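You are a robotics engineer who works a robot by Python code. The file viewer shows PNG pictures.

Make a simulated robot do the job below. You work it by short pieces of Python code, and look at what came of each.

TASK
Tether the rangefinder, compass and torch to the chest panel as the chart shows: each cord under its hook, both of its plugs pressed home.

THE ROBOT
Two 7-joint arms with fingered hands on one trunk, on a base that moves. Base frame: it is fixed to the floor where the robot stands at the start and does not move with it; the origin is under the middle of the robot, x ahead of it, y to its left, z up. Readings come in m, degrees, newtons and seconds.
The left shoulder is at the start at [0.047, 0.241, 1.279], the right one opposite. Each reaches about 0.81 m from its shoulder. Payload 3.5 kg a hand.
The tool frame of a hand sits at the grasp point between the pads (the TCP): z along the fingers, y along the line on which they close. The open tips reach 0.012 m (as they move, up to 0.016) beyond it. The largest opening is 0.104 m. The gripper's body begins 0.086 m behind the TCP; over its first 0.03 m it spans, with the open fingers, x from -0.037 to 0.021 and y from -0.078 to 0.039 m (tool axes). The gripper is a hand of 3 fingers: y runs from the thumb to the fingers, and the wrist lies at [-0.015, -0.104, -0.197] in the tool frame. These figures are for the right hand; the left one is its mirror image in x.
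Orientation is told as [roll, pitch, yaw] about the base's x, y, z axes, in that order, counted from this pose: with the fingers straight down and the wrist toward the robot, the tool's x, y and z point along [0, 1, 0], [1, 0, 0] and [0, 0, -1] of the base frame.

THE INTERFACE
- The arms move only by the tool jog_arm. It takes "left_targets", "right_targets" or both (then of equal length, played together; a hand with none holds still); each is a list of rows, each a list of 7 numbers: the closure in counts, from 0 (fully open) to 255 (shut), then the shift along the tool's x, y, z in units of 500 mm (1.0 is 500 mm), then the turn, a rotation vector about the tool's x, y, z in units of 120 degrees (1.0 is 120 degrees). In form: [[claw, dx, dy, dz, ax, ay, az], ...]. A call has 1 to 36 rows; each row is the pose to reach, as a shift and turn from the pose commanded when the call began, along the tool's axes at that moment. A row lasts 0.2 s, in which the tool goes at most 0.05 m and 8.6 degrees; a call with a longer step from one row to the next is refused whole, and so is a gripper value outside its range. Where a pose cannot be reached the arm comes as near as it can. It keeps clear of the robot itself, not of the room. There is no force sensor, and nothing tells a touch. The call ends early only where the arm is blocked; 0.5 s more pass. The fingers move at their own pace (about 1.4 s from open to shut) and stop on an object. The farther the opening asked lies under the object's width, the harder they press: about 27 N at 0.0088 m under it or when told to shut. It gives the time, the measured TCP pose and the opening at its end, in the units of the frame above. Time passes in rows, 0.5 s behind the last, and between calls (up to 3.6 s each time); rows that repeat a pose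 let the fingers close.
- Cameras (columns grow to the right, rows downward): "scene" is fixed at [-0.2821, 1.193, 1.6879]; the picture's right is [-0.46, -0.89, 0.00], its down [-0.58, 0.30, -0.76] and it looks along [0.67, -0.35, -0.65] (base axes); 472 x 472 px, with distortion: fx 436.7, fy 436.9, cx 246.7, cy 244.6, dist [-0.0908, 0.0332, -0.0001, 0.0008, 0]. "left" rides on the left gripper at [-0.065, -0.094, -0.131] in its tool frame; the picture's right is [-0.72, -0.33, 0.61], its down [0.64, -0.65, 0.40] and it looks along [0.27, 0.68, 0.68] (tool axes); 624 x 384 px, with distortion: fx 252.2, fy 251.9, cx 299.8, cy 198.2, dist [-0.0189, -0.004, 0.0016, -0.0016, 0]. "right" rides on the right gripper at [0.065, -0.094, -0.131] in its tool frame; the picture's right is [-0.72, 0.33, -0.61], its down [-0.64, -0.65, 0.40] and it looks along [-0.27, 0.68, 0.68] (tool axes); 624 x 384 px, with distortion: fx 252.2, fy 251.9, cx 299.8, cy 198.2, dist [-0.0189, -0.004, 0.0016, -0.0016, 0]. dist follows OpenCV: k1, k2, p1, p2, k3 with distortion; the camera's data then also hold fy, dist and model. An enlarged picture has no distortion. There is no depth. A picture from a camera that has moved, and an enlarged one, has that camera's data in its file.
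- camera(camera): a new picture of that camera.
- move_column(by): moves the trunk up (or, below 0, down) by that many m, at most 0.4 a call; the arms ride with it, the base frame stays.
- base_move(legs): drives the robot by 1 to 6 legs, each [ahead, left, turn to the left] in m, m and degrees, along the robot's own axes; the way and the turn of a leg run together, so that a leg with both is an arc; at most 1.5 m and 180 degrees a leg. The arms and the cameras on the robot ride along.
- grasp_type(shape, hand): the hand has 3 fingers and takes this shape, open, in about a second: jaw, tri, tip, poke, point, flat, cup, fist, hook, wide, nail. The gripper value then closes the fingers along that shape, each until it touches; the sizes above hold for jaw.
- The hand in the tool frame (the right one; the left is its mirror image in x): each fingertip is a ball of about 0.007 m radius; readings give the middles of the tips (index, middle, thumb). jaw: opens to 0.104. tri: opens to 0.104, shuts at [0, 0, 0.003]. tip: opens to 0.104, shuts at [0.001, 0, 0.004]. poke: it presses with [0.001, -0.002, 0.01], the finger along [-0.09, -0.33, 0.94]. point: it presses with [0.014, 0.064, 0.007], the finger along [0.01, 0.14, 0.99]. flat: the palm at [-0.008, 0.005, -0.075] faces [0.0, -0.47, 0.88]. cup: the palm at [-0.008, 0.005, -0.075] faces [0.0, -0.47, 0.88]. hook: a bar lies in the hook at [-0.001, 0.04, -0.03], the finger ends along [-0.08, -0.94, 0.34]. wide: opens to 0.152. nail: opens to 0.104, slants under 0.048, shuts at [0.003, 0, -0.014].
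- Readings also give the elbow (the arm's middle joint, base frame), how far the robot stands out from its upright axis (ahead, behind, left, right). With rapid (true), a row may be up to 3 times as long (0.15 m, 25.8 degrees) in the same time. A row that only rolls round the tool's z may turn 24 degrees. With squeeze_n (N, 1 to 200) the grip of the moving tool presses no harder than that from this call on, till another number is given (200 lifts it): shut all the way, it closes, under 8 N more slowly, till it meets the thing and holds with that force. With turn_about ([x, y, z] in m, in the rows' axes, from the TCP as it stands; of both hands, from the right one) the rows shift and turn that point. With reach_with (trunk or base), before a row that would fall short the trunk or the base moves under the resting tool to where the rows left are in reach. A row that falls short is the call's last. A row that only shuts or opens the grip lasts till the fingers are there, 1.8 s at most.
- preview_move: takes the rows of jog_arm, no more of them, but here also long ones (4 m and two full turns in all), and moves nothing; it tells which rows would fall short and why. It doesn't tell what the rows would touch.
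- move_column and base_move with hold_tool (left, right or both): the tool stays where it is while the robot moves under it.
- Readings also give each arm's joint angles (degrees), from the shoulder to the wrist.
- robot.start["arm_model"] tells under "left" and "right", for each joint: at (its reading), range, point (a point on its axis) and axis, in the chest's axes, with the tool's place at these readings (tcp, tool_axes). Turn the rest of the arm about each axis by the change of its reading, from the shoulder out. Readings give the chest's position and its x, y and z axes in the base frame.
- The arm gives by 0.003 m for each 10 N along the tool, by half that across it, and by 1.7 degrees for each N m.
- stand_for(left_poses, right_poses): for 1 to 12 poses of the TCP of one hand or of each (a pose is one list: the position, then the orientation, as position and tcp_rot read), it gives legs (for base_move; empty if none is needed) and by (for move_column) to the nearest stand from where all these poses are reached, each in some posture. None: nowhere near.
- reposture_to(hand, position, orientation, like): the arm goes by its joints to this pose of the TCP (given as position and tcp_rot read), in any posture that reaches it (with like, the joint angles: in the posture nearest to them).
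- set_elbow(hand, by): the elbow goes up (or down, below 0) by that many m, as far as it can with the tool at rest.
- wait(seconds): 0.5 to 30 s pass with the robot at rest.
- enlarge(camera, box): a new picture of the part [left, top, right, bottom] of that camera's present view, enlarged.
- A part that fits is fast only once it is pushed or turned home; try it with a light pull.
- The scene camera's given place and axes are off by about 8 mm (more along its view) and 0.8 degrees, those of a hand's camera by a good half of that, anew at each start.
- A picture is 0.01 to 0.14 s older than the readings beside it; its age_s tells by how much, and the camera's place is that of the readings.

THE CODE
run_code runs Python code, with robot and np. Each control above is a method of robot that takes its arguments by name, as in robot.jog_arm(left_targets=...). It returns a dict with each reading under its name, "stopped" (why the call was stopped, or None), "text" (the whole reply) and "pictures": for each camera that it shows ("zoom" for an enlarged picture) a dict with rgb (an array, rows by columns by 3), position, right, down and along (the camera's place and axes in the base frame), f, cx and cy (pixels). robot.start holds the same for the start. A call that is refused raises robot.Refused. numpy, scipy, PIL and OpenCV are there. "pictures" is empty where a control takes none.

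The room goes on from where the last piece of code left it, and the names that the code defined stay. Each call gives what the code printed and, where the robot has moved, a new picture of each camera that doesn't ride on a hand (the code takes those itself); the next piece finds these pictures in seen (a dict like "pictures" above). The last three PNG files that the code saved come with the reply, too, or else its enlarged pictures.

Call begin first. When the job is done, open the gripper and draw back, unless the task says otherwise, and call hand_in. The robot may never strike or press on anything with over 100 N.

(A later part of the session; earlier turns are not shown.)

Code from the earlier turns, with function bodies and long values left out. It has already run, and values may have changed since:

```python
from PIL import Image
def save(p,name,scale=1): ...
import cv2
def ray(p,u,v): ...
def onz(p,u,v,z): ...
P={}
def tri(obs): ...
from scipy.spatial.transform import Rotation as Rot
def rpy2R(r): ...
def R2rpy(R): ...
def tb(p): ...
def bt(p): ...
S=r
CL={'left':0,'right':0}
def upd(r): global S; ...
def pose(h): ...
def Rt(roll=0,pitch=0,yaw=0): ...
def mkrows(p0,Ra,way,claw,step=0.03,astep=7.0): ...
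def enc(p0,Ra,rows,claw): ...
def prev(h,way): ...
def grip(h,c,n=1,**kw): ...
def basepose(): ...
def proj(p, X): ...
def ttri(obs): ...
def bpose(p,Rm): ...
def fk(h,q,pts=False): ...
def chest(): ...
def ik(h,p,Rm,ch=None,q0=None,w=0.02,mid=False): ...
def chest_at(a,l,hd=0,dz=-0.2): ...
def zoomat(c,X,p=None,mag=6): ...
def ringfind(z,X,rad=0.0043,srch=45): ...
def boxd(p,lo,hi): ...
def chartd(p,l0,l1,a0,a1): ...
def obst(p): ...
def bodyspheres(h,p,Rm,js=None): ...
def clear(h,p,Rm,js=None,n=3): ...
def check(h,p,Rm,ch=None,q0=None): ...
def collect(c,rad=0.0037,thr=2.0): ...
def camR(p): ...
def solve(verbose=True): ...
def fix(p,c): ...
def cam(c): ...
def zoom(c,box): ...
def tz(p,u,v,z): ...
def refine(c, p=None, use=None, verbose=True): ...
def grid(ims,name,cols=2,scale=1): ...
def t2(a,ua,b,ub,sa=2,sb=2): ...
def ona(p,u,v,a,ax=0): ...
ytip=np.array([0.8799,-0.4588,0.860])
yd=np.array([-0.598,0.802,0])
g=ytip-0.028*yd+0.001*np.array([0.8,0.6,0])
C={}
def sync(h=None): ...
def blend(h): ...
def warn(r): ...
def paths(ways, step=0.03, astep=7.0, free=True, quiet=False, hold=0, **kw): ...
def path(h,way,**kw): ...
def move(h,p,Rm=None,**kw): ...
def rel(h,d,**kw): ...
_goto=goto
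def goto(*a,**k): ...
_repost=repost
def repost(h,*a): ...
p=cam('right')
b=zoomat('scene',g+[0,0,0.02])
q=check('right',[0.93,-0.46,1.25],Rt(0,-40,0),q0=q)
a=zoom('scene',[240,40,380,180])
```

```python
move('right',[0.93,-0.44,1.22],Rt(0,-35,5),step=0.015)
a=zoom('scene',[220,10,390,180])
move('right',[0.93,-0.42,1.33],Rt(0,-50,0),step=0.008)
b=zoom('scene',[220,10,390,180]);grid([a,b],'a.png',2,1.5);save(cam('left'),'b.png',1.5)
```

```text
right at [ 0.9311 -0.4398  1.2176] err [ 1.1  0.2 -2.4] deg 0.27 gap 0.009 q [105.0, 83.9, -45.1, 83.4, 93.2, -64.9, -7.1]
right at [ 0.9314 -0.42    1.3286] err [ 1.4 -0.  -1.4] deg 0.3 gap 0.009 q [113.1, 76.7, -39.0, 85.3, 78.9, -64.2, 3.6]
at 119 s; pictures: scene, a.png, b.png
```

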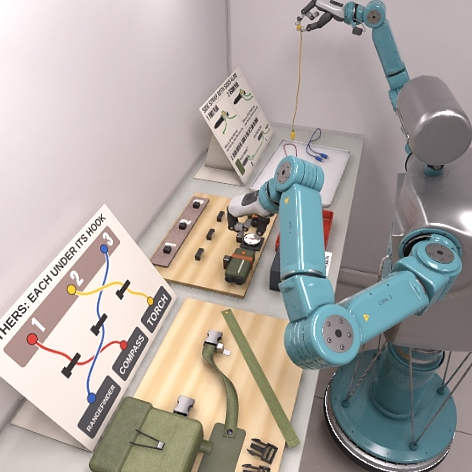

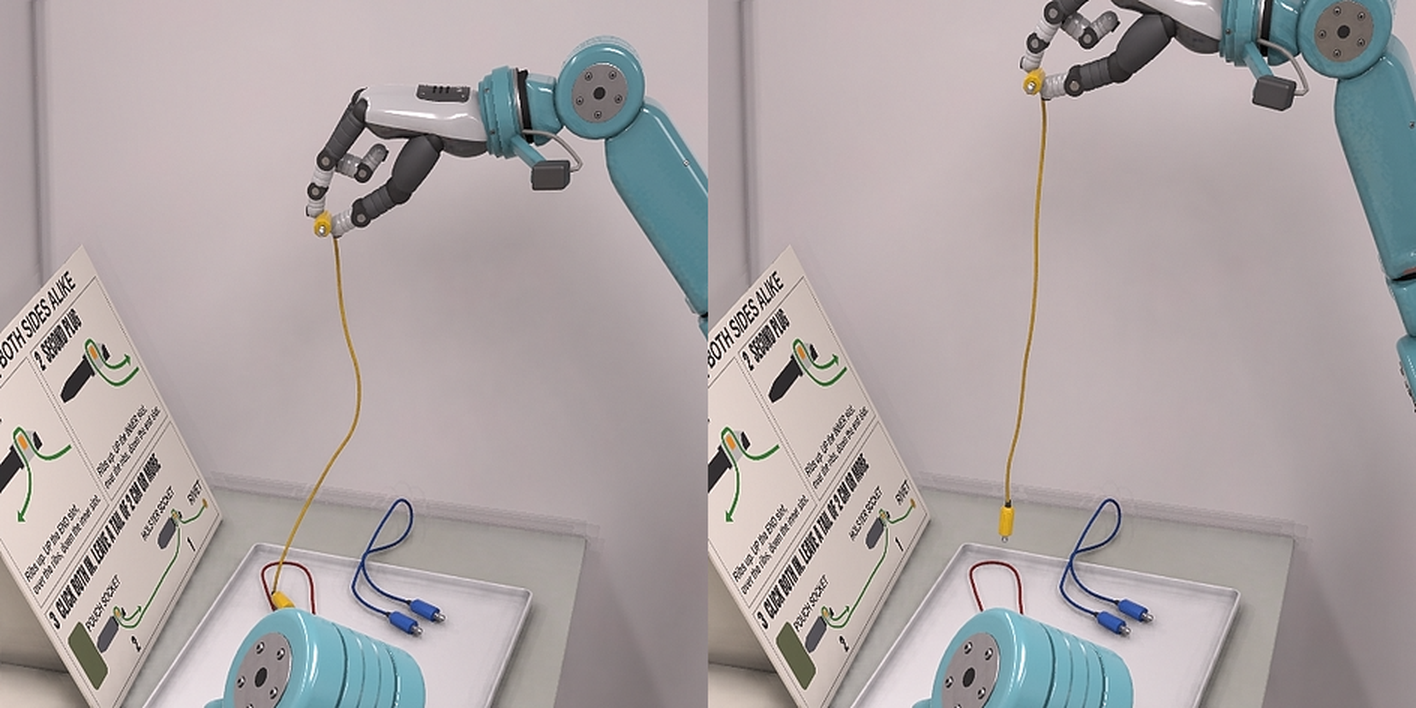

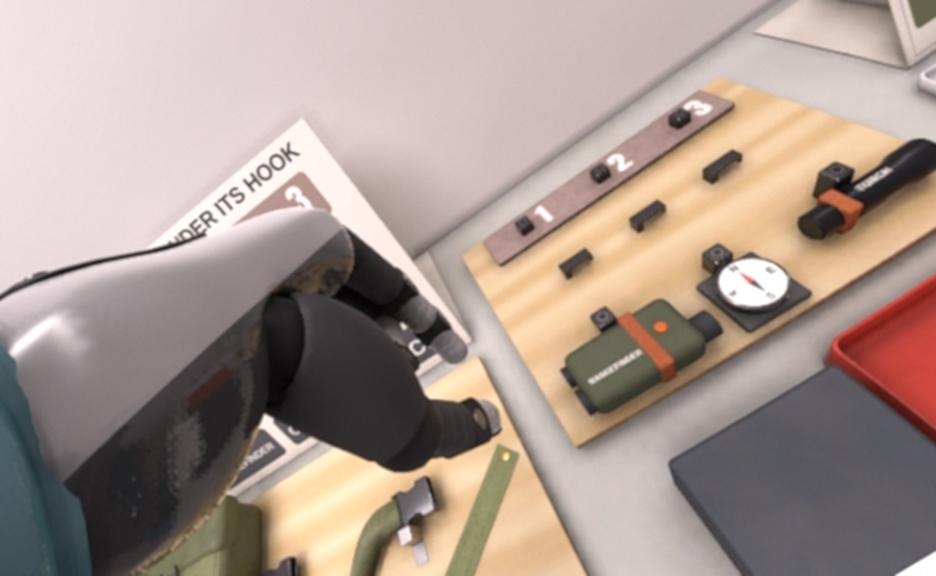

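```python
s=fix(robot.start['pictures']['scene'],'scene')
print([tz(s,u,v,0.866) for u,v in [(250,187),(329,205),(351,151),(279,132)]])
def hsvmask(rgb,col):
    hsv=cv2.cvtColor(rgb,cv2.COLOR_RGB2HSV).astype(int);h,sat,v=hsv[...,0],hsv[...,1],hsv[...,2]
    if col=='yellow': return (h>=17)&(h<=32)&(sat>150)&(v>70)
    if col=='red': return ((h<=6)|(h>=172))&(sat>140)&(v>50)
    if col=='blue': return (h>=102)&(h<=122)&(sat>110)&(v>40)
for i in range(10):
    z=zoom('scene',[270,100,320,150]);m=cv2.erode(hsvmask(z['rgb'],'yellow').astype(np.uint8),np.ones((9,9)));ys,xs=np.nonzero(m);print(S['time'],round(xs.mean(),1),round(ys.mean(),1))
    upd(robot.wait(seconds=0.5 if i%3 else 1.5))
save(z,'a.png')
```

```text
[array([ 1.021 , -0.1693,  0.866 ]), array([ 0.7497, -0.1438,  0.866 ]), array([ 0.7216, -0.5234,  0.866 ]), array([ 1.0233, -0.5957,  0.866 ])]
118.3 213.7 340.6
121.9 213.7 340.7
122.4 213.7 340.7
122.9 213.5 345.3
124.7 213.4 348.6
125.2 213.4 348.6
125.7 206.7 399.6
127.5 165.0 433.2
128.0 165.0 433.2
128.5 165.0 433.2
at 130 s; pictures: scene, a.png
```

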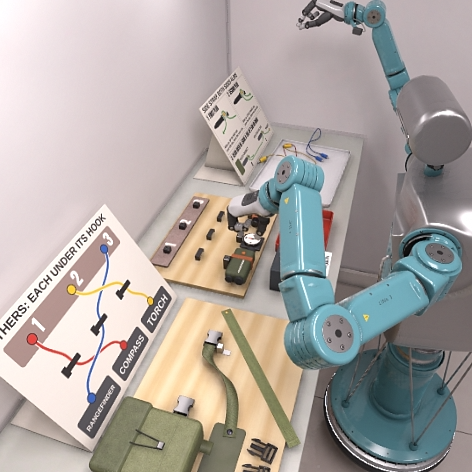

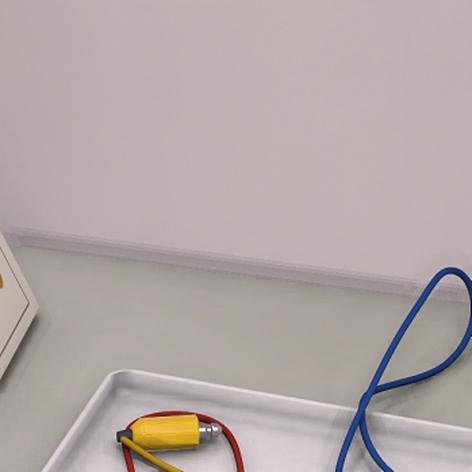

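```python
print(S['right_fingertips'],S['right_finger_gap'])
grip('right',200)
move('left',[0.80,0.42,1.08],Rt(-10,0,0))
move('right',[0.88,-0.42,1.02],Rt(5,25,-20))
P['t1']=cam('right');save(P['t1'],'a.png',2)
P['ts']=zoom('scene',[240,110,350,220]);save(P['ts'],'b.png',2)
```

```text
[[0.0011, 0.0053, 0.0037], [-0.0076, -0.0028, -0.0584], [-0.0022, -0.0027, 0.002]] 0.0
right gap 0.0215 [[-0.0006, 0.0178, 0.0037], [-0.0088, -0.0032, -0.0473], [-0.0007, -0.019, 0.0028]]
left at [0.7992 0.4202 1.0789] err [-0.8  0.2 -1.1] deg 0.3 gap 0.0204 q [106.6, 87.2, -50.1, 132.8, 98.3, -90.4, 52.4]
right at [ 0.8785 -0.4217  1.0215] err [-1.5 -1.7  1.5] deg 0.22 gap 0.0217 q [106.1, 71.5, -63.5, 72.6, 81.6, -105.7, 21.0]
at 136 s; pictures: scene, a.png, b.png
```

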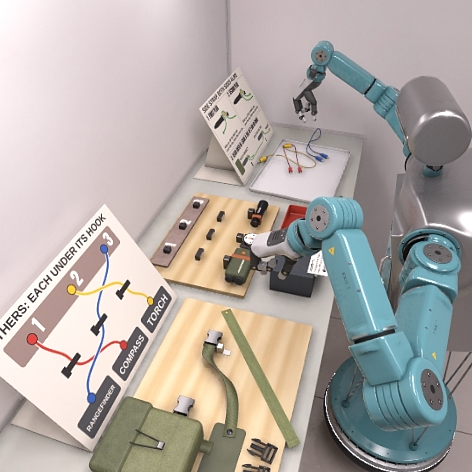

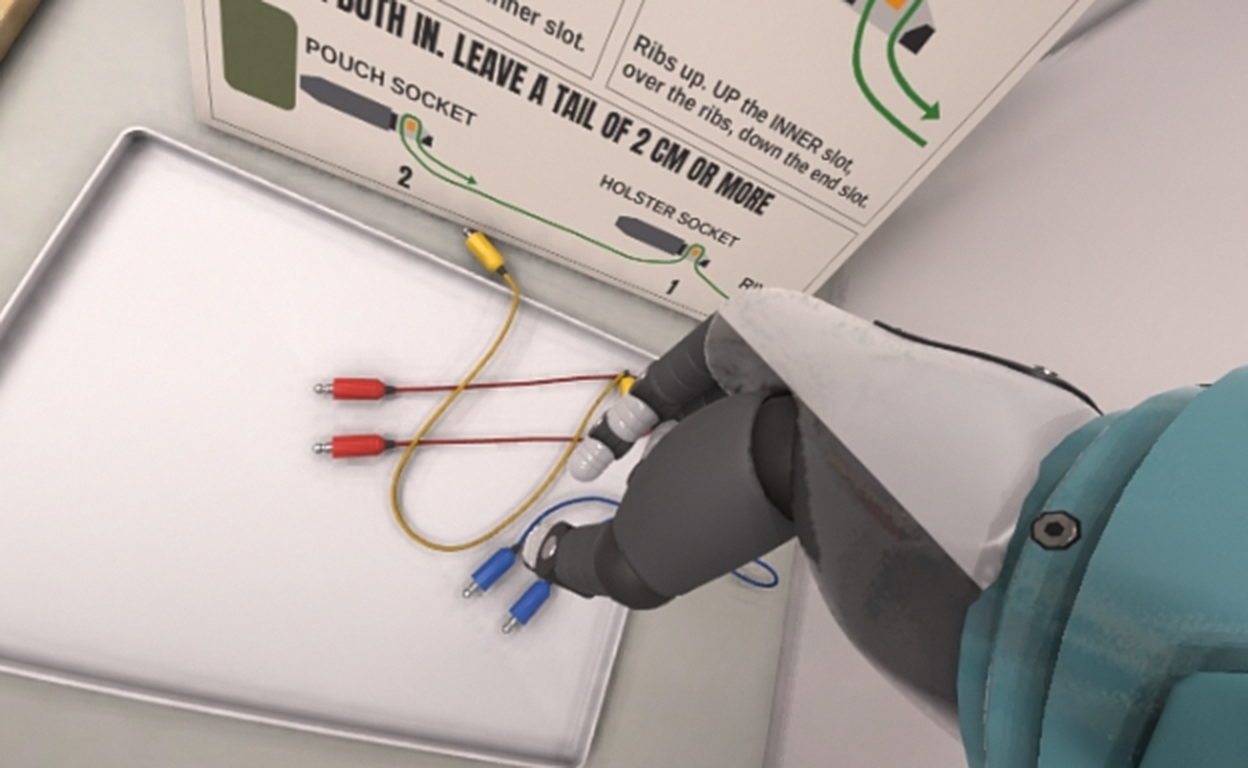

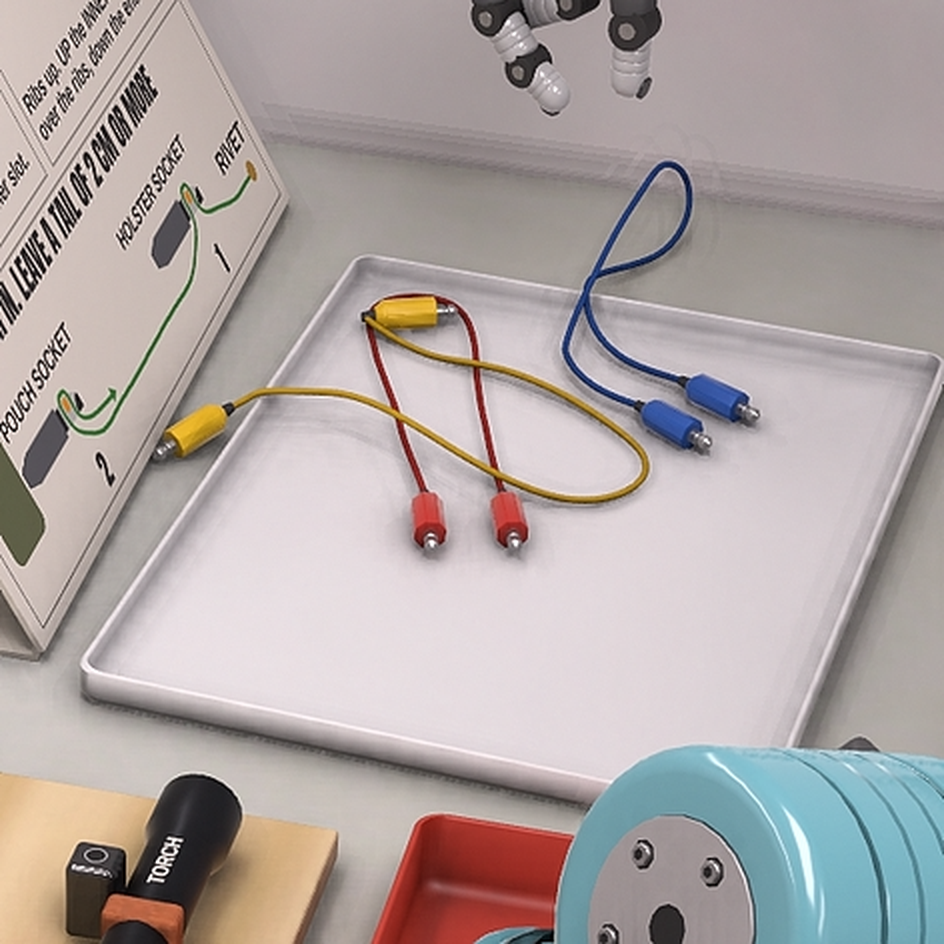

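```python
move('right',[0.92,-0.52,1.0],Rt(5,25,-20))
p=cam('right');P['t1']=p;save(p,'a.png',2)
P['t2']=zoomat('right',np.array([0.95,-0.50,0.86]),p,4);save(P['t2'],'b.png',2)
P['t3']=zoomat('right',np.array([0.895,-0.335,0.86]),p,4);save(P['t3'],'c.png',2)
```

```text
!! right hand out of reach, approached as far as the arm can: row 4 (row 4: the arm is stretched; short by 0.009 m and 0.0 degrees)
right at [ 0.915  -0.5131  1.0013] err [-5.   6.9  1.3] deg 0.26 gap 0.0217 q [117.0, 49.3, -66.6, 13.2, 66.3, -96.2, -15.5]
at 137 s; pictures: scene, a.png, b.png, c.png
```

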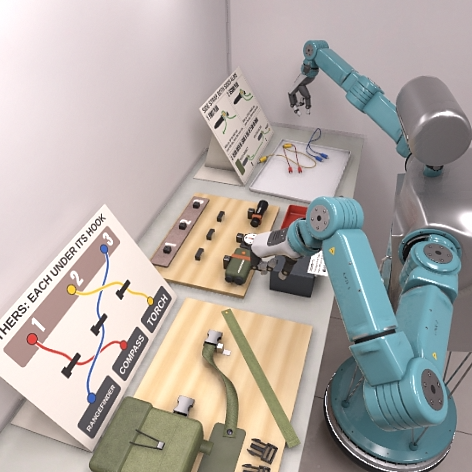

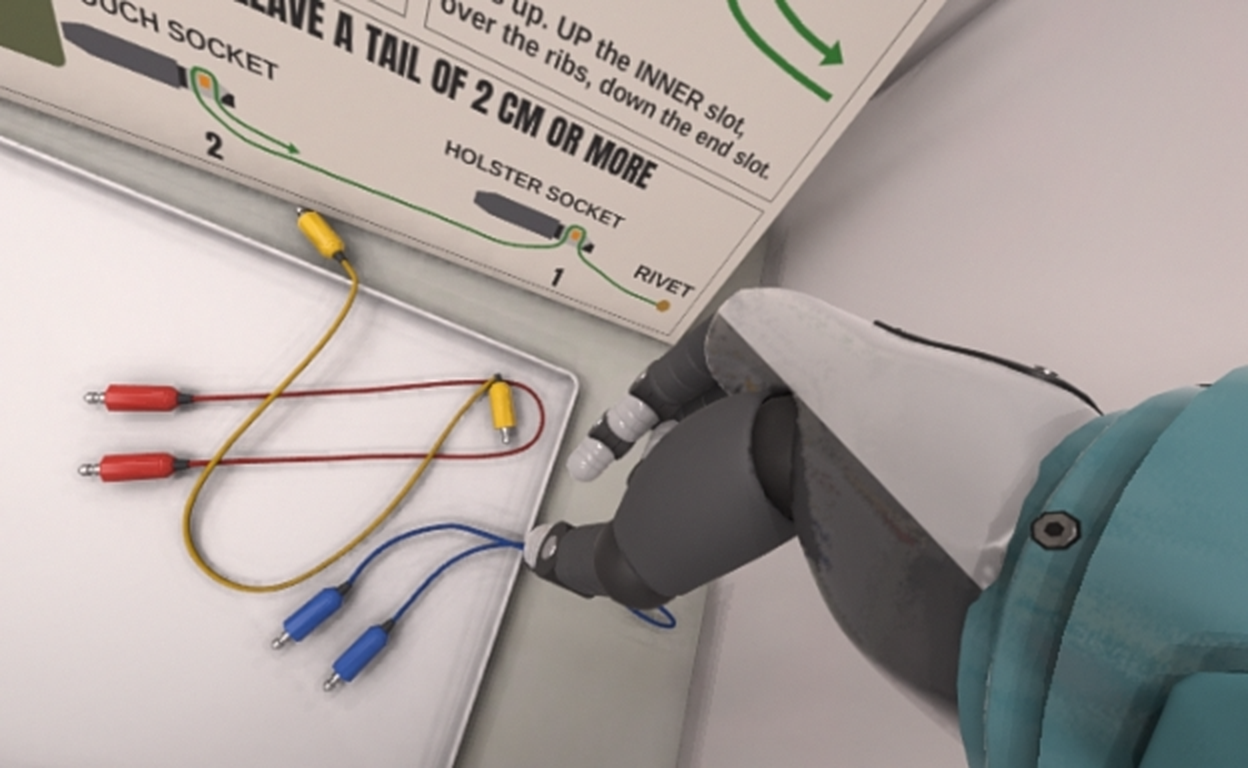

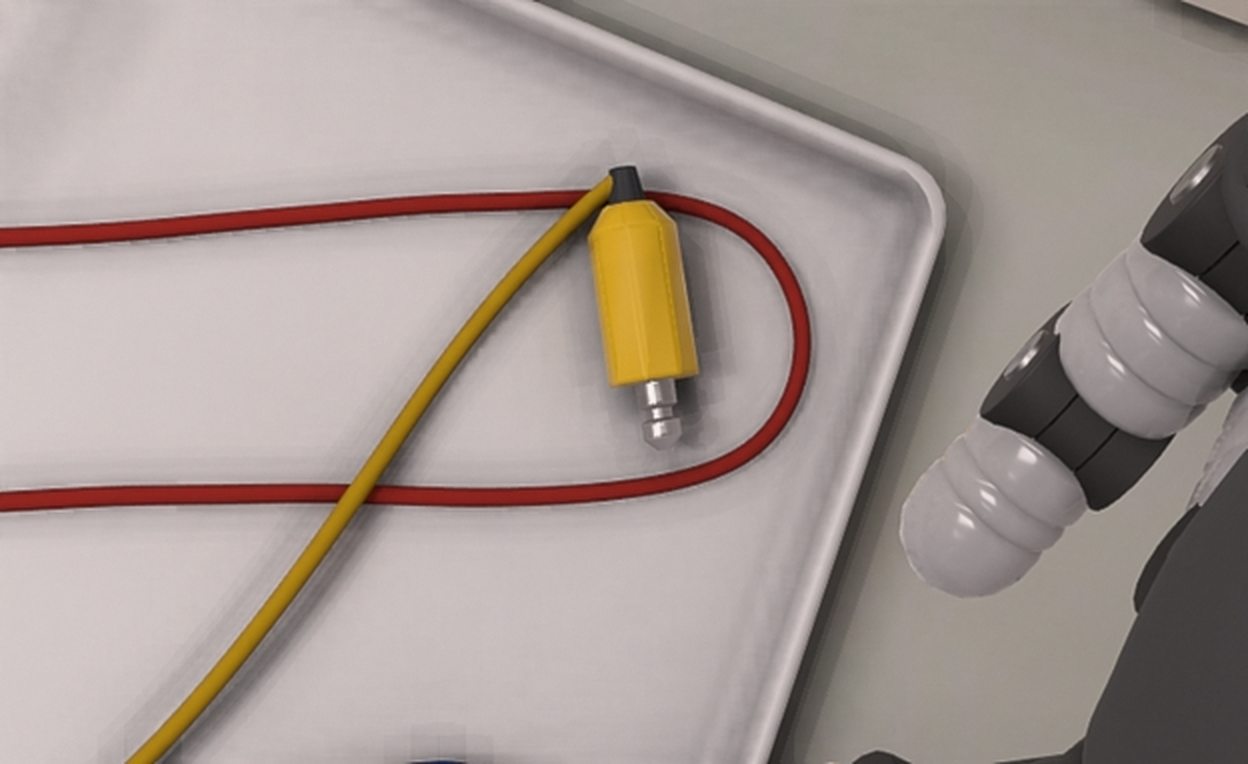

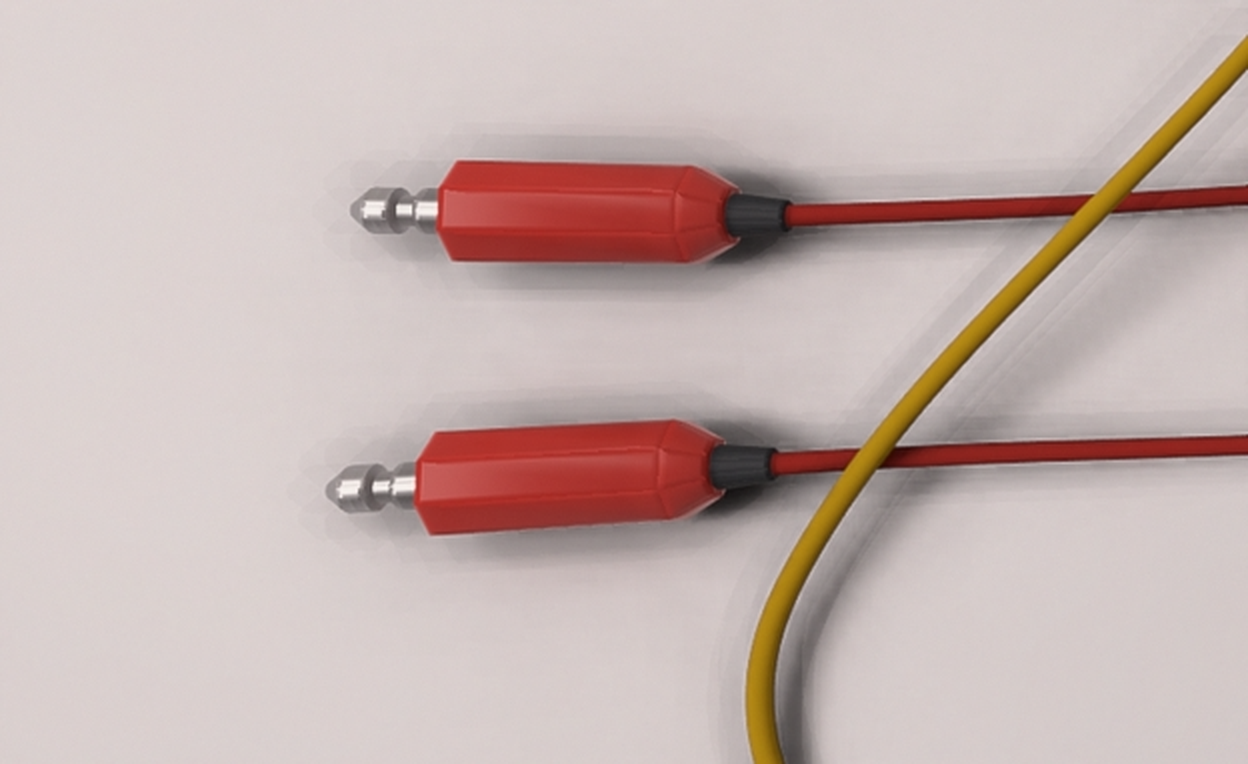

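```python
t3=P['t3']
r2tip,r2rear=tz(t3,326/2,490/2,0.860),tz(t3,777/2,464/2,0.860)
r1tip,r1rear=tz(t3,351/2,211/2,0.860),tz(t3,790/2,215/2,0.860)
print(r2tip,r2rear,r1tip,r1rear)
move('right',[0.88,-0.35,0.98],Rt(0,0,15))
ims=[]
for sh in ('tri','nail','jaw'):
    upd(robot.grasp_type(shape=sh,hand='right')); print(sh)
    for c in (190,210,228,240): grip('right',c,squeeze_n=6)
    grip('right',228); ims.append(zoomat('scene',pose('right')[0]+[0,0,0.04]))
grid(ims,'a.png',3,1.2)
```

```text
[ 0.875  -0.3129  0.86  ] [ 0.8896 -0.3559  0.86  ] [ 0.9083 -0.3025  0.86  ] [ 0.9214 -0.3458  0.86  ]
right at [ 0.8816 -0.3485  0.9783] err [ 1.6  1.5 -1.7] deg 0.49 gap 0.0217 q [85.2, 90.1, -56.8, 106.0, 94.0, -67.8, 0.1]
tri
right gap 0.0263 [[0.0095, 0.0203, 0.0041], [-0.0085, 0.0197, 0.0045], [-0.0002, -0.0214, 0.0027]]
right gap 0.0191 [[0.0088, 0.0159, 0.0044], [-0.0094, 0.0173, 0.0041], [0.0003, -0.0167, 0.003]]
right gap 0.012 [[0.0085, 0.0105, 0.0032], [-0.009, 0.0108, 0.0028], [-0.0003, -0.0096, 0.0019]]
right gap 0.0053 [[0.0079, 0.0072, 0.0026], [-0.0092, 0.0081, 0.0027], [-0.0001, -0.0063, 0.001]]
right gap 0.01 [[0.0081, 0.0115, 0.0038], [-0.0094, 0.0123, 0.0036], [0.0, -0.0134, 0.0026]]
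nail
right gap 0.0266 [[0.0018, 0.0198, -0.0145], [-0.0091, -0.0037, -0.0473], [0.0018, -0.0212, -0.0146]]
right gap 0.0184 [[0.0028, 0.0154, -0.0138], [-0.009, -0.0044, -0.0483], [0.0027, -0.0175, -0.0151]]
right gap 0.0122 [[0.0027, 0.0117, -0.0136], [-0.009, -0.0044, -0.0483], [0.0034, -0.0141, -0.0159]]
right gap 0.007 [[0.0032, 0.0099, -0.014], [-0.0091, -0.0038, -0.047], [0.0023, -0.0112, -0.0152]]
right gap 0.0122 [[0.0031, 0.0128, -0.0142], [-0.0091, -0.0038, -0.047], [0.003, -0.013, -0.0146]]
jaw
right gap 0.0265 [[0.0058, 0.0183, 0.0042], [-0.0114, 0.0198, 0.004], [0.0002, -0.0208, 0.0028]]
right gap 0.0185 [[0.0058, 0.016, 0.0042], [-0.0111, 0.0169, 0.0038], [-0.0007, -0.0159, 0.0031]]
right gap 0.0142 [[0.0062, 0.0125, 0.0027], [-0.0112, 0.014, 0.0025], [0.0003, -0.0117, 0.0019]]
right gap 0.0075 [[0.006, 0.0111, 0.0044], [-0.0108, 0.0108, 0.0048], [0.0004, -0.0105, 0.0025]]
right gap 0.0113 [[0.0058, 0.0131, 0.0038], [-0.0108, 0.0119, 0.0033], [0.0001, -0.014, 0.003]]
at 160 s; pictures: scene, a.png
```

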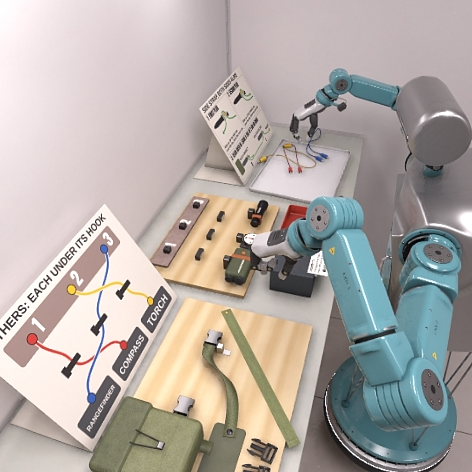

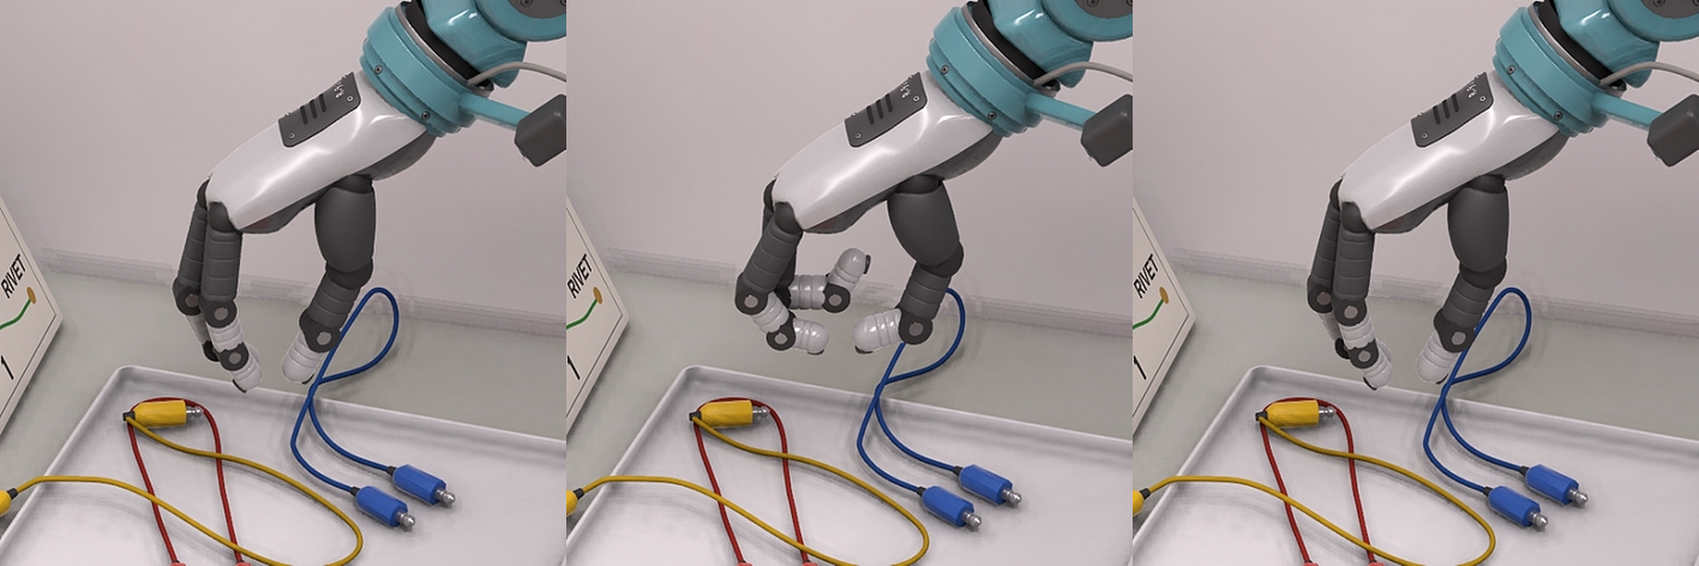

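```python
def shape(h,sh): upd(robot.grasp_type(shape=sh,hand=h)); CL[h]=0
shape('right','tri'); grip('right',200,squeeze_n=6)
def yawfor(d): return np.degrees(np.arctan2(-d[0],d[1]))
d=(r2tip-r2rear);d/=np.linalg.norm(d);g=r2tip-0.022*d;yw=yawfor(d);print(yw)
move('right',g+[0,0,0.03],Rt(0,0,yw));rel('right',[0,0,0],quiet=True)
move('right',g+[0,0,0.005],Rt(0,0,yw),step=0.008,free=False)
def own(h,mag=4):
    p=cam(h);return zoomat(h,pose(h)[0],p,mag)
ims=[own('right')]
grip('right',255,squeeze_n=6); ims.append(own('right'))
rel('right',[0,0,0.008],step=0.004); ims.append(own('right'))
for i in range(3):
    upd(robot.wait(seconds=10)); print(S['right_finger_gap'],S['right_fingertips']); ims.append(own('right'))
grid(ims,'a.png',2); save(zoomat('scene',g+[0,0,0.02]),'b.png',2)
```

```text
right gap 0.0235 [[0.0079, 0.016, 0.0024], [-0.0092, 0.0164, 0.0026], [0.0004, -0.0146, 0.0025]]
18.799045171436642
right at [ 0.882  -0.3343  0.8914] err [-0.1 -0.5  1.4] deg 0.14 gap 0.0231 q [75.5, 91.5, -64.5, 109.0, 91.5, -50.8, -2.8]
right at [ 0.8834 -0.3344  0.8686] err [ 1.3 -0.7  3.6] deg 0.45 gap 0.0231 q [72.9, 91.1, -66.4, 108.7, 89.8, -46.2, -2.7]
right gap 0.0107 [[0.0085, 0.0113, 0.004], [-0.0084, 0.0094, 0.0027], [0.0001, -0.0145, 0.0021]]
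right at [ 0.8816 -0.3342  0.8717] err [-0.4 -0.4 -1.3] deg 0.14 gap 0.0095 q [73.3, 91.1, -65.8, 108.7, 90.3, -47.6, -2.7]
0.0067 [[0.0078, 0.0078, 0.0031], [-0.009, 0.0076, 0.0032], [0.0012, -0.0077, 0.0017]]
0.0048 [[0.0083, 0.0071, 0.0031], [-0.0098, 0.0057, 0.0025], [0.0012, -0.0077, 0.0017]]
0.0048 [[0.0083, 0.0071, 0.0031], [-0.0098, 0.0057, 0.0025], [0.0012, -0.0077, 0.0017]]
at 198 s; pictures: scene, a.png, b.png
```

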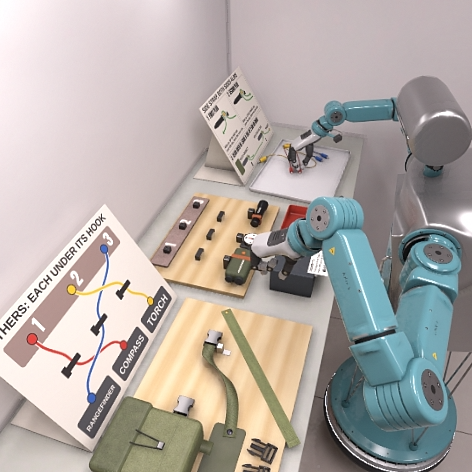

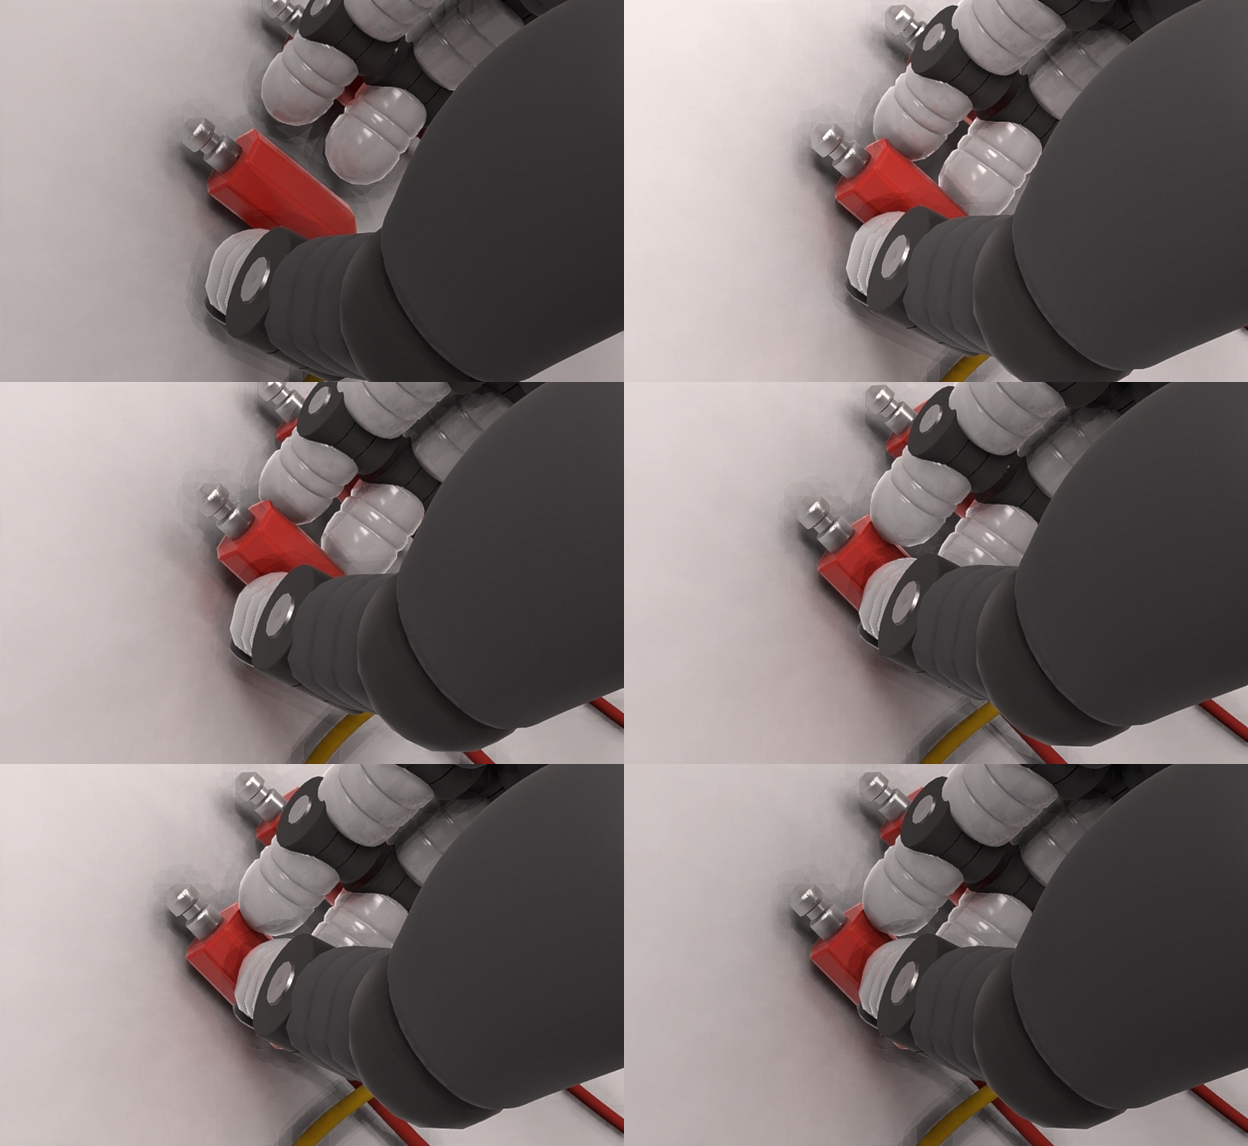

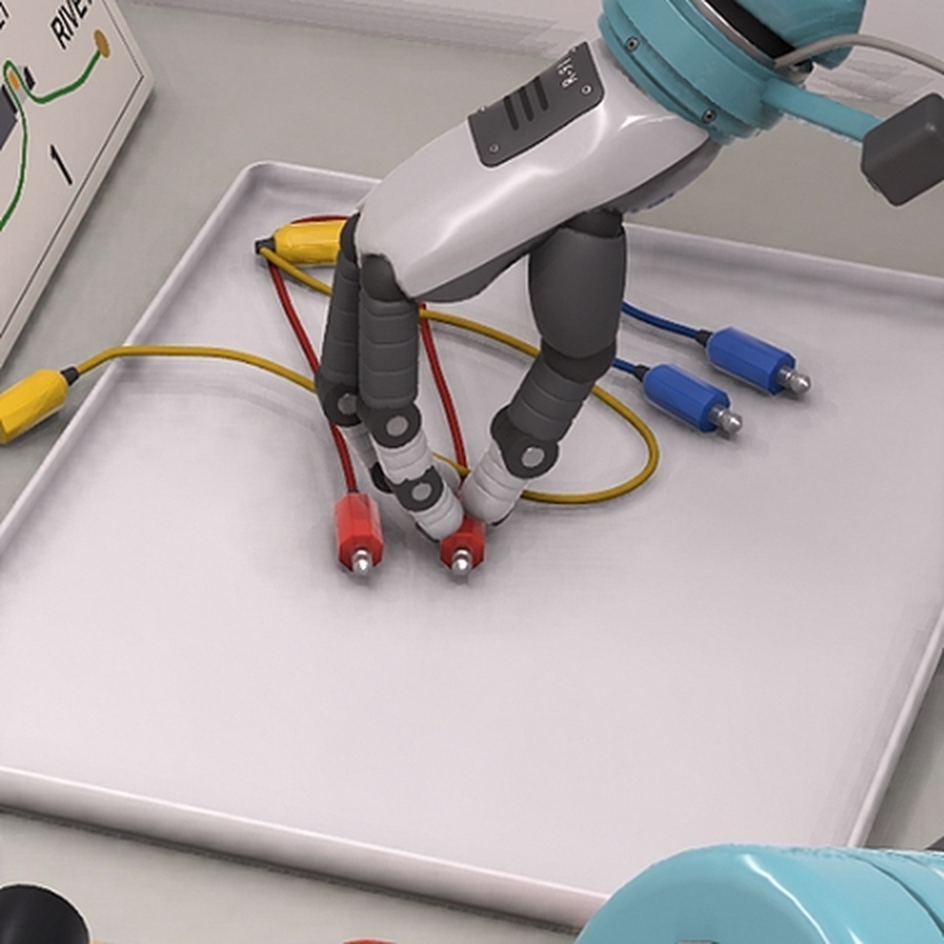

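```python
rel('right',[0,0,0.03],quiet=True)
shape('right','nail'); grip('right',200,squeeze_n=5)
p=cam('right');z=zoomat('right',g,p,4);save(z,'b.png',2)
def findplug(z,col,tip0,d0,zc=0.8603):
    # centroid of the coloured body, cast on the plane of the plug's axis
    m=hsvmask(z['rgb'],col).astype(np.uint8);k=max(3,int(z['f']*0.004/np.linalg.norm(bt(tip0)-z['position'])))
    m=cv2.morphologyEx(m,cv2.MORPH_OPEN,cv2.getStructuringElement(cv2.MORPH_ELLIPSE,(k,k)))
    n,lab,st,ce=cv2.connectedComponentsWithStats(m);c0=proj(z,tip0-0.023*d0)
    i=1+np.argmin(np.linalg.norm(ce[1:]-c0,axis=1));return tz(z,*ce[i],zc)
print(findplug(z,'red',r2tip,d),g)
```

```text
right gap 0.0234 [[0.0021, 0.0183, -0.0133], [-0.0091, -0.0042, -0.0471], [0.0028, -0.0203, -0.0156]]
[ 0.8823 -0.3344  0.8603] [ 0.8821 -0.3337  0.86  ]
at 202 s; pictures: scene, b.png
```

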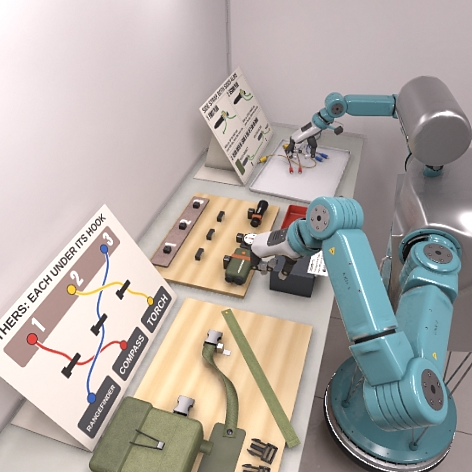

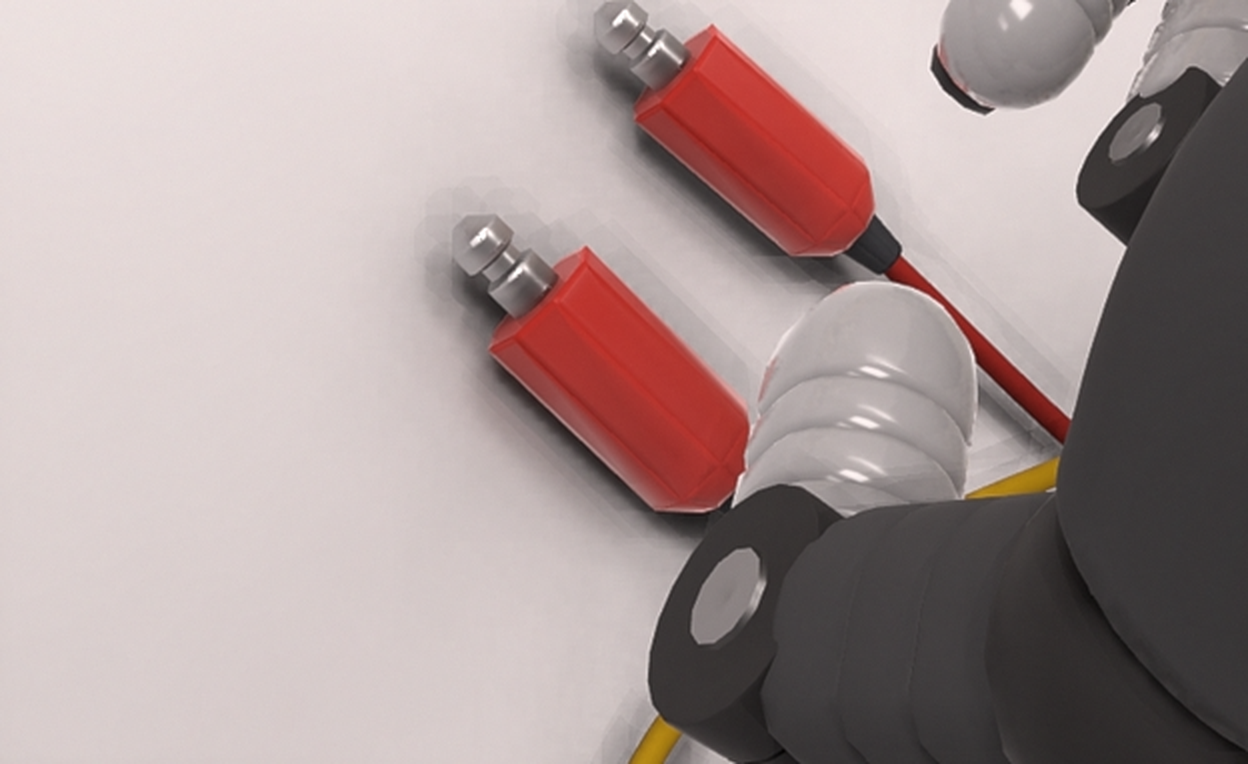

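```python
def camz():
    # true height change from the plug's image: cast the plug back
    p=cam('right');z=zoomat('right',r1tip,p,3);return findplug(z,'red',r1tip,d)
def fkp(h):
    c,Rc=chest();p,Rm=fk(h,S[h+'_joint angles']);return c+Rc@p
for dz in (0.01,-0.01,0.01,-0.01,0.002,0.002,-0.002,-0.002):
    rel('right',[0,0,dz],quiet=True,free=False);e0=pose('right')[0]-C['right'][0];q0=S['right_joint angles']
    upd(robot.wait(seconds=1.5));e1=pose('right')[0]-C['right'][0]
    print(dz,np.round(e0*1000,1),np.round(e1*1000,1),np.round((fkp('right')-C['right'][0])*1000,1),np.round(np.array(S['right_joint angles'])-q0,1))
Image.new('RGB',(8,8)).save('a.png')
```

```text
0.01 [-0.2 -0.3  1.1] [ 0.1 -0.3  0.9] [-0.7  1.   0.6] [ 0.  -0.1  0.   0.   0.   0.   0. ]
-0.01 [0.5 0.5 1.2] [0.6 0.6 1.3] [-0.5  1.2  0.6] [ 0.  -0.1  0.  -0.1  0.   0.   0. ]
0.01 [0.8 1.3 0.7] [0.9 1.2 0.6] [-1.   2.3  1.1] [0. 0. 0. 0. 0. 0. 0.]
-0.01 [0.9 0.7 1. ] [0.9 1.  1.1] [-0.5  1.5  0.6] [0. 0. 0. 0. 0. 0. 0.]
0.002 [ 0.8  1.3 -0.5] [ 0.7  1.3 -0.6] [-0.3  1.6  0.9] [0. 0. 0. 0. 0. 0. 0.]
0.002 [-0.1  2.1  0.8] [0.  2.1 0.7] [-0.7  1.5  0.2] [ 0.   0.   0.   0.  -0.1  0.   0. ]
-0.002 [-0.1  0.2 -0.2] [-0.1  0.2 -0.1] [-0.3  1.6  0.9] [0. 0. 0. 0. 0. 0. 0.]
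-0.002 [ 0.4  1.5 -0. ] [0.4 1.5 0.1] [-0.5  1.5  0.6] [0. 0. 0. 0. 0. 0. 0.]
at 218 s; pictures: scene, a.png
```

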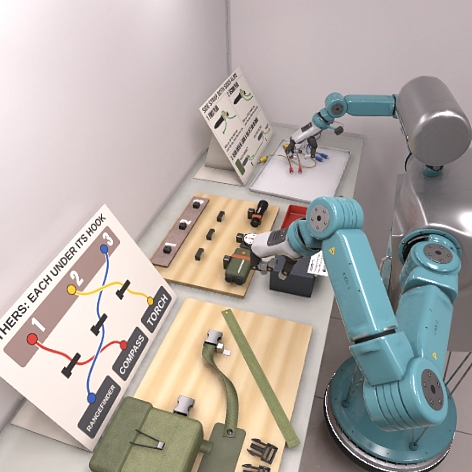

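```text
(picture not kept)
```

```python
t2_=P['t2']
y1tip,y1rear=tz(t2_,663/2,450/2,0.8603),tz(t2_,624/2,167/2,0.8603)
d=(y1tip-y1rear);d/=np.linalg.norm(d);g=y1tip-0.021*d;print(y1tip,y1rear,g,yawfor(d),yawfor(-d))
print('rim',tz(t2_,870/2,420/2,0.866),'red',tz(t2_,803/2,330/2,0.8555))
for yw in (yawfor(d),yawfor(-d)):
    q=None
    for t in (0.3,0.6,1): q=check('right',g+[0,0,0.1*(1-t)],Rt(0,0,yw*t),q0=q)
ch=chest_at(0.40,-0.05)
for t in (0.3,0.6,1): q=check('right',g+[0,0,0.1*(1-t)],Rt(0,0,yawfor(-d)*t),ch,q0=q)
for t in (1,0.6,0.2): q=check('right',[0.85,-0.25,0.87],Rt(0,0,yawfor(-d)*t),ch,q0=q)
```

```text
[ 0.942  -0.5084  0.8603] [ 0.9831 -0.4902  0.8603] [ 0.9612 -0.4999  0.8603] 113.87775097515195 -66.12224902484805
rim [ 0.9548 -0.538   0.866 ] red [ 0.9674 -0.526   0.8555]
right [ 0.961 -0.5    0.93 ] err 0.0038 [104.  51. -55.   8.  90. -88. -78.] [(0.079, 'mid', 'Rchart'), (0.079, 'wrist', 'rwall'), (0.091, 'knuck', 'Rchart')]
right [ 0.961 -0.5    0.9  ] err 0.062 [ 102.   48.  -36.    8.   69. -107. -108.] [(0.048, 'wrist', 'rwall'), (0.069, 'mid', 'table'), (0.072, 'mid', 'Rchart')]
right [ 0.961 -0.5    0.86 ] err 0.1064 [ 100.   43.  -39.    8.   53. -111. -152.] [(0.029, 'mid', 'table'), (0.042, 'thumb', 'table'), (0.061, 'wrist', 'rwall')]
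right [ 0.961 -0.5    0.93 ] err 0.0 [ 83.  75. -56.  72.  72. -65.  14.] [(0.087, 'mid', 'Rchart'), (0.092, 'knuck', 'Rchart'), (0.099, 'mid', 'table')]
right [ 0.961 -0.5    0.9  ] err 0.0 [ 80.  74. -60.  77.  58. -68.  43.] [(0.069, 'mid', 'table'), (0.08, 'mid', 'Rchart'), (0.082, 'thumb', 'table')]
right [ 0.961 -0.5    0.86 ] err 0.0 [ 79.  67. -63.  74.  45. -80.  72.] [(0.029, 'mid', 'table'), (0.042, 'thumb', 'table'), (0.063, 'knuck', 'table')]
right [ 0.961 -0.5    0.93 ] err 0.0 [ 85.  76. -57. 105.  62. -78.  46.] [(0.068, 'fore', 'rwall'), (0.087, 'mid', 'Rchart'), (0.092, 'knuck', 'Rchart')]
right [ 0.961 -0.5    0.9  ] err 0.0 [ 83.  71. -60. 106.  51. -88.  69.] [(0.069, 'mid', 'table'), (0.077, 'fore', 'rwall'), (0.08, 'mid', 'Rchart')]
right [ 0.961 -0.5    0.86 ] err 0.0 [  81.   62.  -63.  100.   43. -103.   94.] [(0.029, 'mid', 'table'), (0.042, 'thumb', 'table'), (0.063, 'knuck', 'table')]
right [ 0.85 -0.25  0.87] err 0.0 [ 115.   34. -104.  126.   78. -113.  156.] [(0.039, 'mid', 'table'), (0.052, 'thumb', 'table'), (0.073, 'knuck', 'table')]
right [ 0.85 -0.25  0.87] err 0.0 [ 117.   41. -106.  136.   65. -103.  133.] [(0.039, 'mid', 'table'), (0.052, 'thumb', 'table'), (0.073, 'knuck', 'table')]
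right [ 0.85 -0.25  0.87] err 0.0 [ 120.   52. -109.  142.   54.  -88.  106.] [(0.039, 'mid', 'table'), (0.052, 'thumb', 'table'), (0.073, 'knuck', 'table')]
at 218 s; pictures: none, as the robot has not moved
```

```python
rel('right',[0,0,0.05],quiet=True)
shape('right','tri'); grip('right',208,squeeze_n=4)
yw=yawfor(-d)
path('right',[(np.array([0.93,-0.44,0.96]),Rt(0,0,-30)),(g+[0,0,0.04],Rt(0,0,yw))])
p=cam('right');z=zoomat('right',g,p,3);print(findplug(z,'yellow',y1tip,d),y1tip-0.0235*d)
grid([z,zoomat('scene',g)],'a.png',2,1.3)
```

```text
right gap 0.0187 [[0.0073, 0.0171, 0.0043], [-0.0091, 0.0173, 0.0035], [0.0004, -0.0172, 0.0029]]
right at [ 0.9589 -0.4996  0.9008] err [-2.3  0.3  0.5] deg 0.36 gap 0.0175 q [85.7, 68.1, -64.1, 75.7, 46.8, -85.0, 70.2]
[ 0.9652 -0.4974  0.8603] [ 0.9635 -0.4989  0.8603]
at 225 s; pictures: scene, a.png
```

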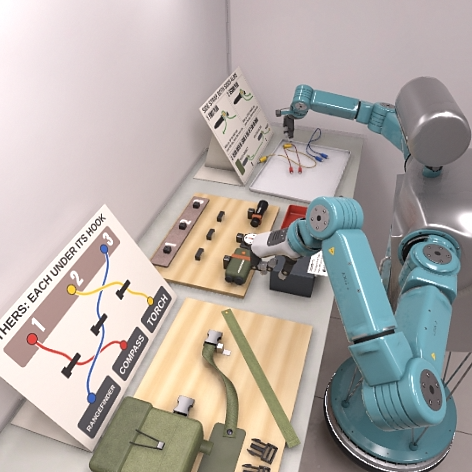

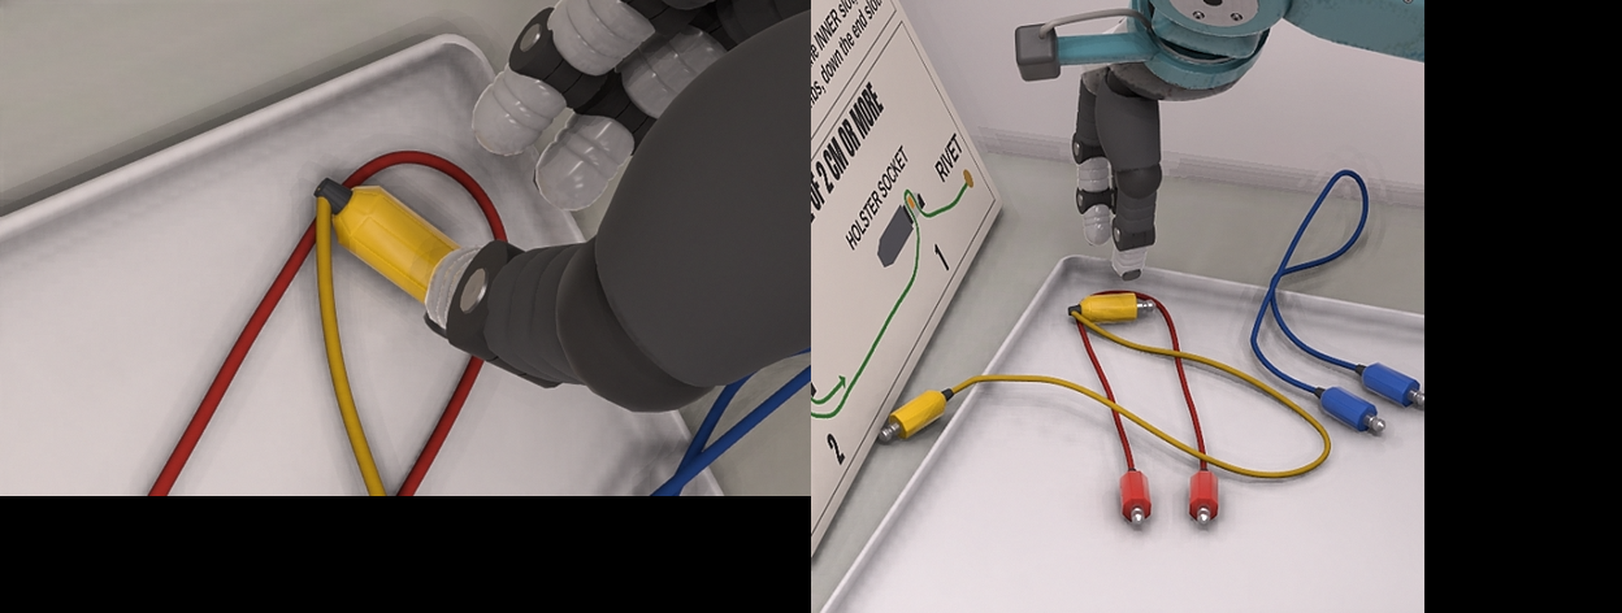

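```python
g=np.array([0.9625,-0.4985,0.8603])
check('right',[0.82,-0.25,0.87],Rt(0,0,-25))
move('right',[g[0],g[1],0.8665],Rt(0,0,yw),step=0.01,free=False)
grip('right',255,squeeze_n=4)
path('right',[(g+[-0.005,0.005,0.03],Rt(0,0,yw)),(np.array([0.88,-0.42,0.93]),Rt(0,0,-45)),(np.array([0.82,-0.27,0.91]),Rt(0,0,-20)),(np.array([0.815,-0.25,0.871]),Rt(0,0,-20))],step=0.03)
grip('right',200)
rel('right',[0,0,0.06])
save(cam('right'),'a.png',1.5);save(zoom('scene',[240,110,350,220]),'b.png',2)
```

```text
right [ 0.82 -0.25  0.87] err 0.0 [ 75.  86. -68. 143.  47. -82.  84.] [(0.039, 'mid', 'table'), (0.052, 'thumb', 'table'), (0.073, 'knuck', 'table')]
right at [ 0.9622 -0.4971  0.8677] err [-0.3  1.4  1.2] deg 0.36 gap 0.0175 q [81.7, 67.5, -64.7, 75.0, 45.9, -80.9, 72.7]
right gap 0.0048 [[0.0082, 0.011, 0.0052], [-0.0089, 0.0107, 0.0041], [-0.0002, -0.0119, 0.0036]]
right at [ 0.8148 -0.2515  0.8688] err [-0.2 -1.5 -2.2] deg 0.36 gap 0.0034 q [70.6, 89.9, -64.7, 143.5, 47.6, -76.2, 78.6]
right gap 0.0224 [[0.0097, 0.0189, 0.0044], [-0.0083, 0.0192, 0.004], [-0.0001, -0.0187, 0.003]]
right at [ 0.8161 -0.2496  0.9308] err [1.2 0.8 0.3] deg 0.27 gap 0.0228 q [77.9, 89.3, -55.7, 143.4, 61.4, -84.4, 73.2]
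at 232 s; pictures: scene, a.png, b.png
```

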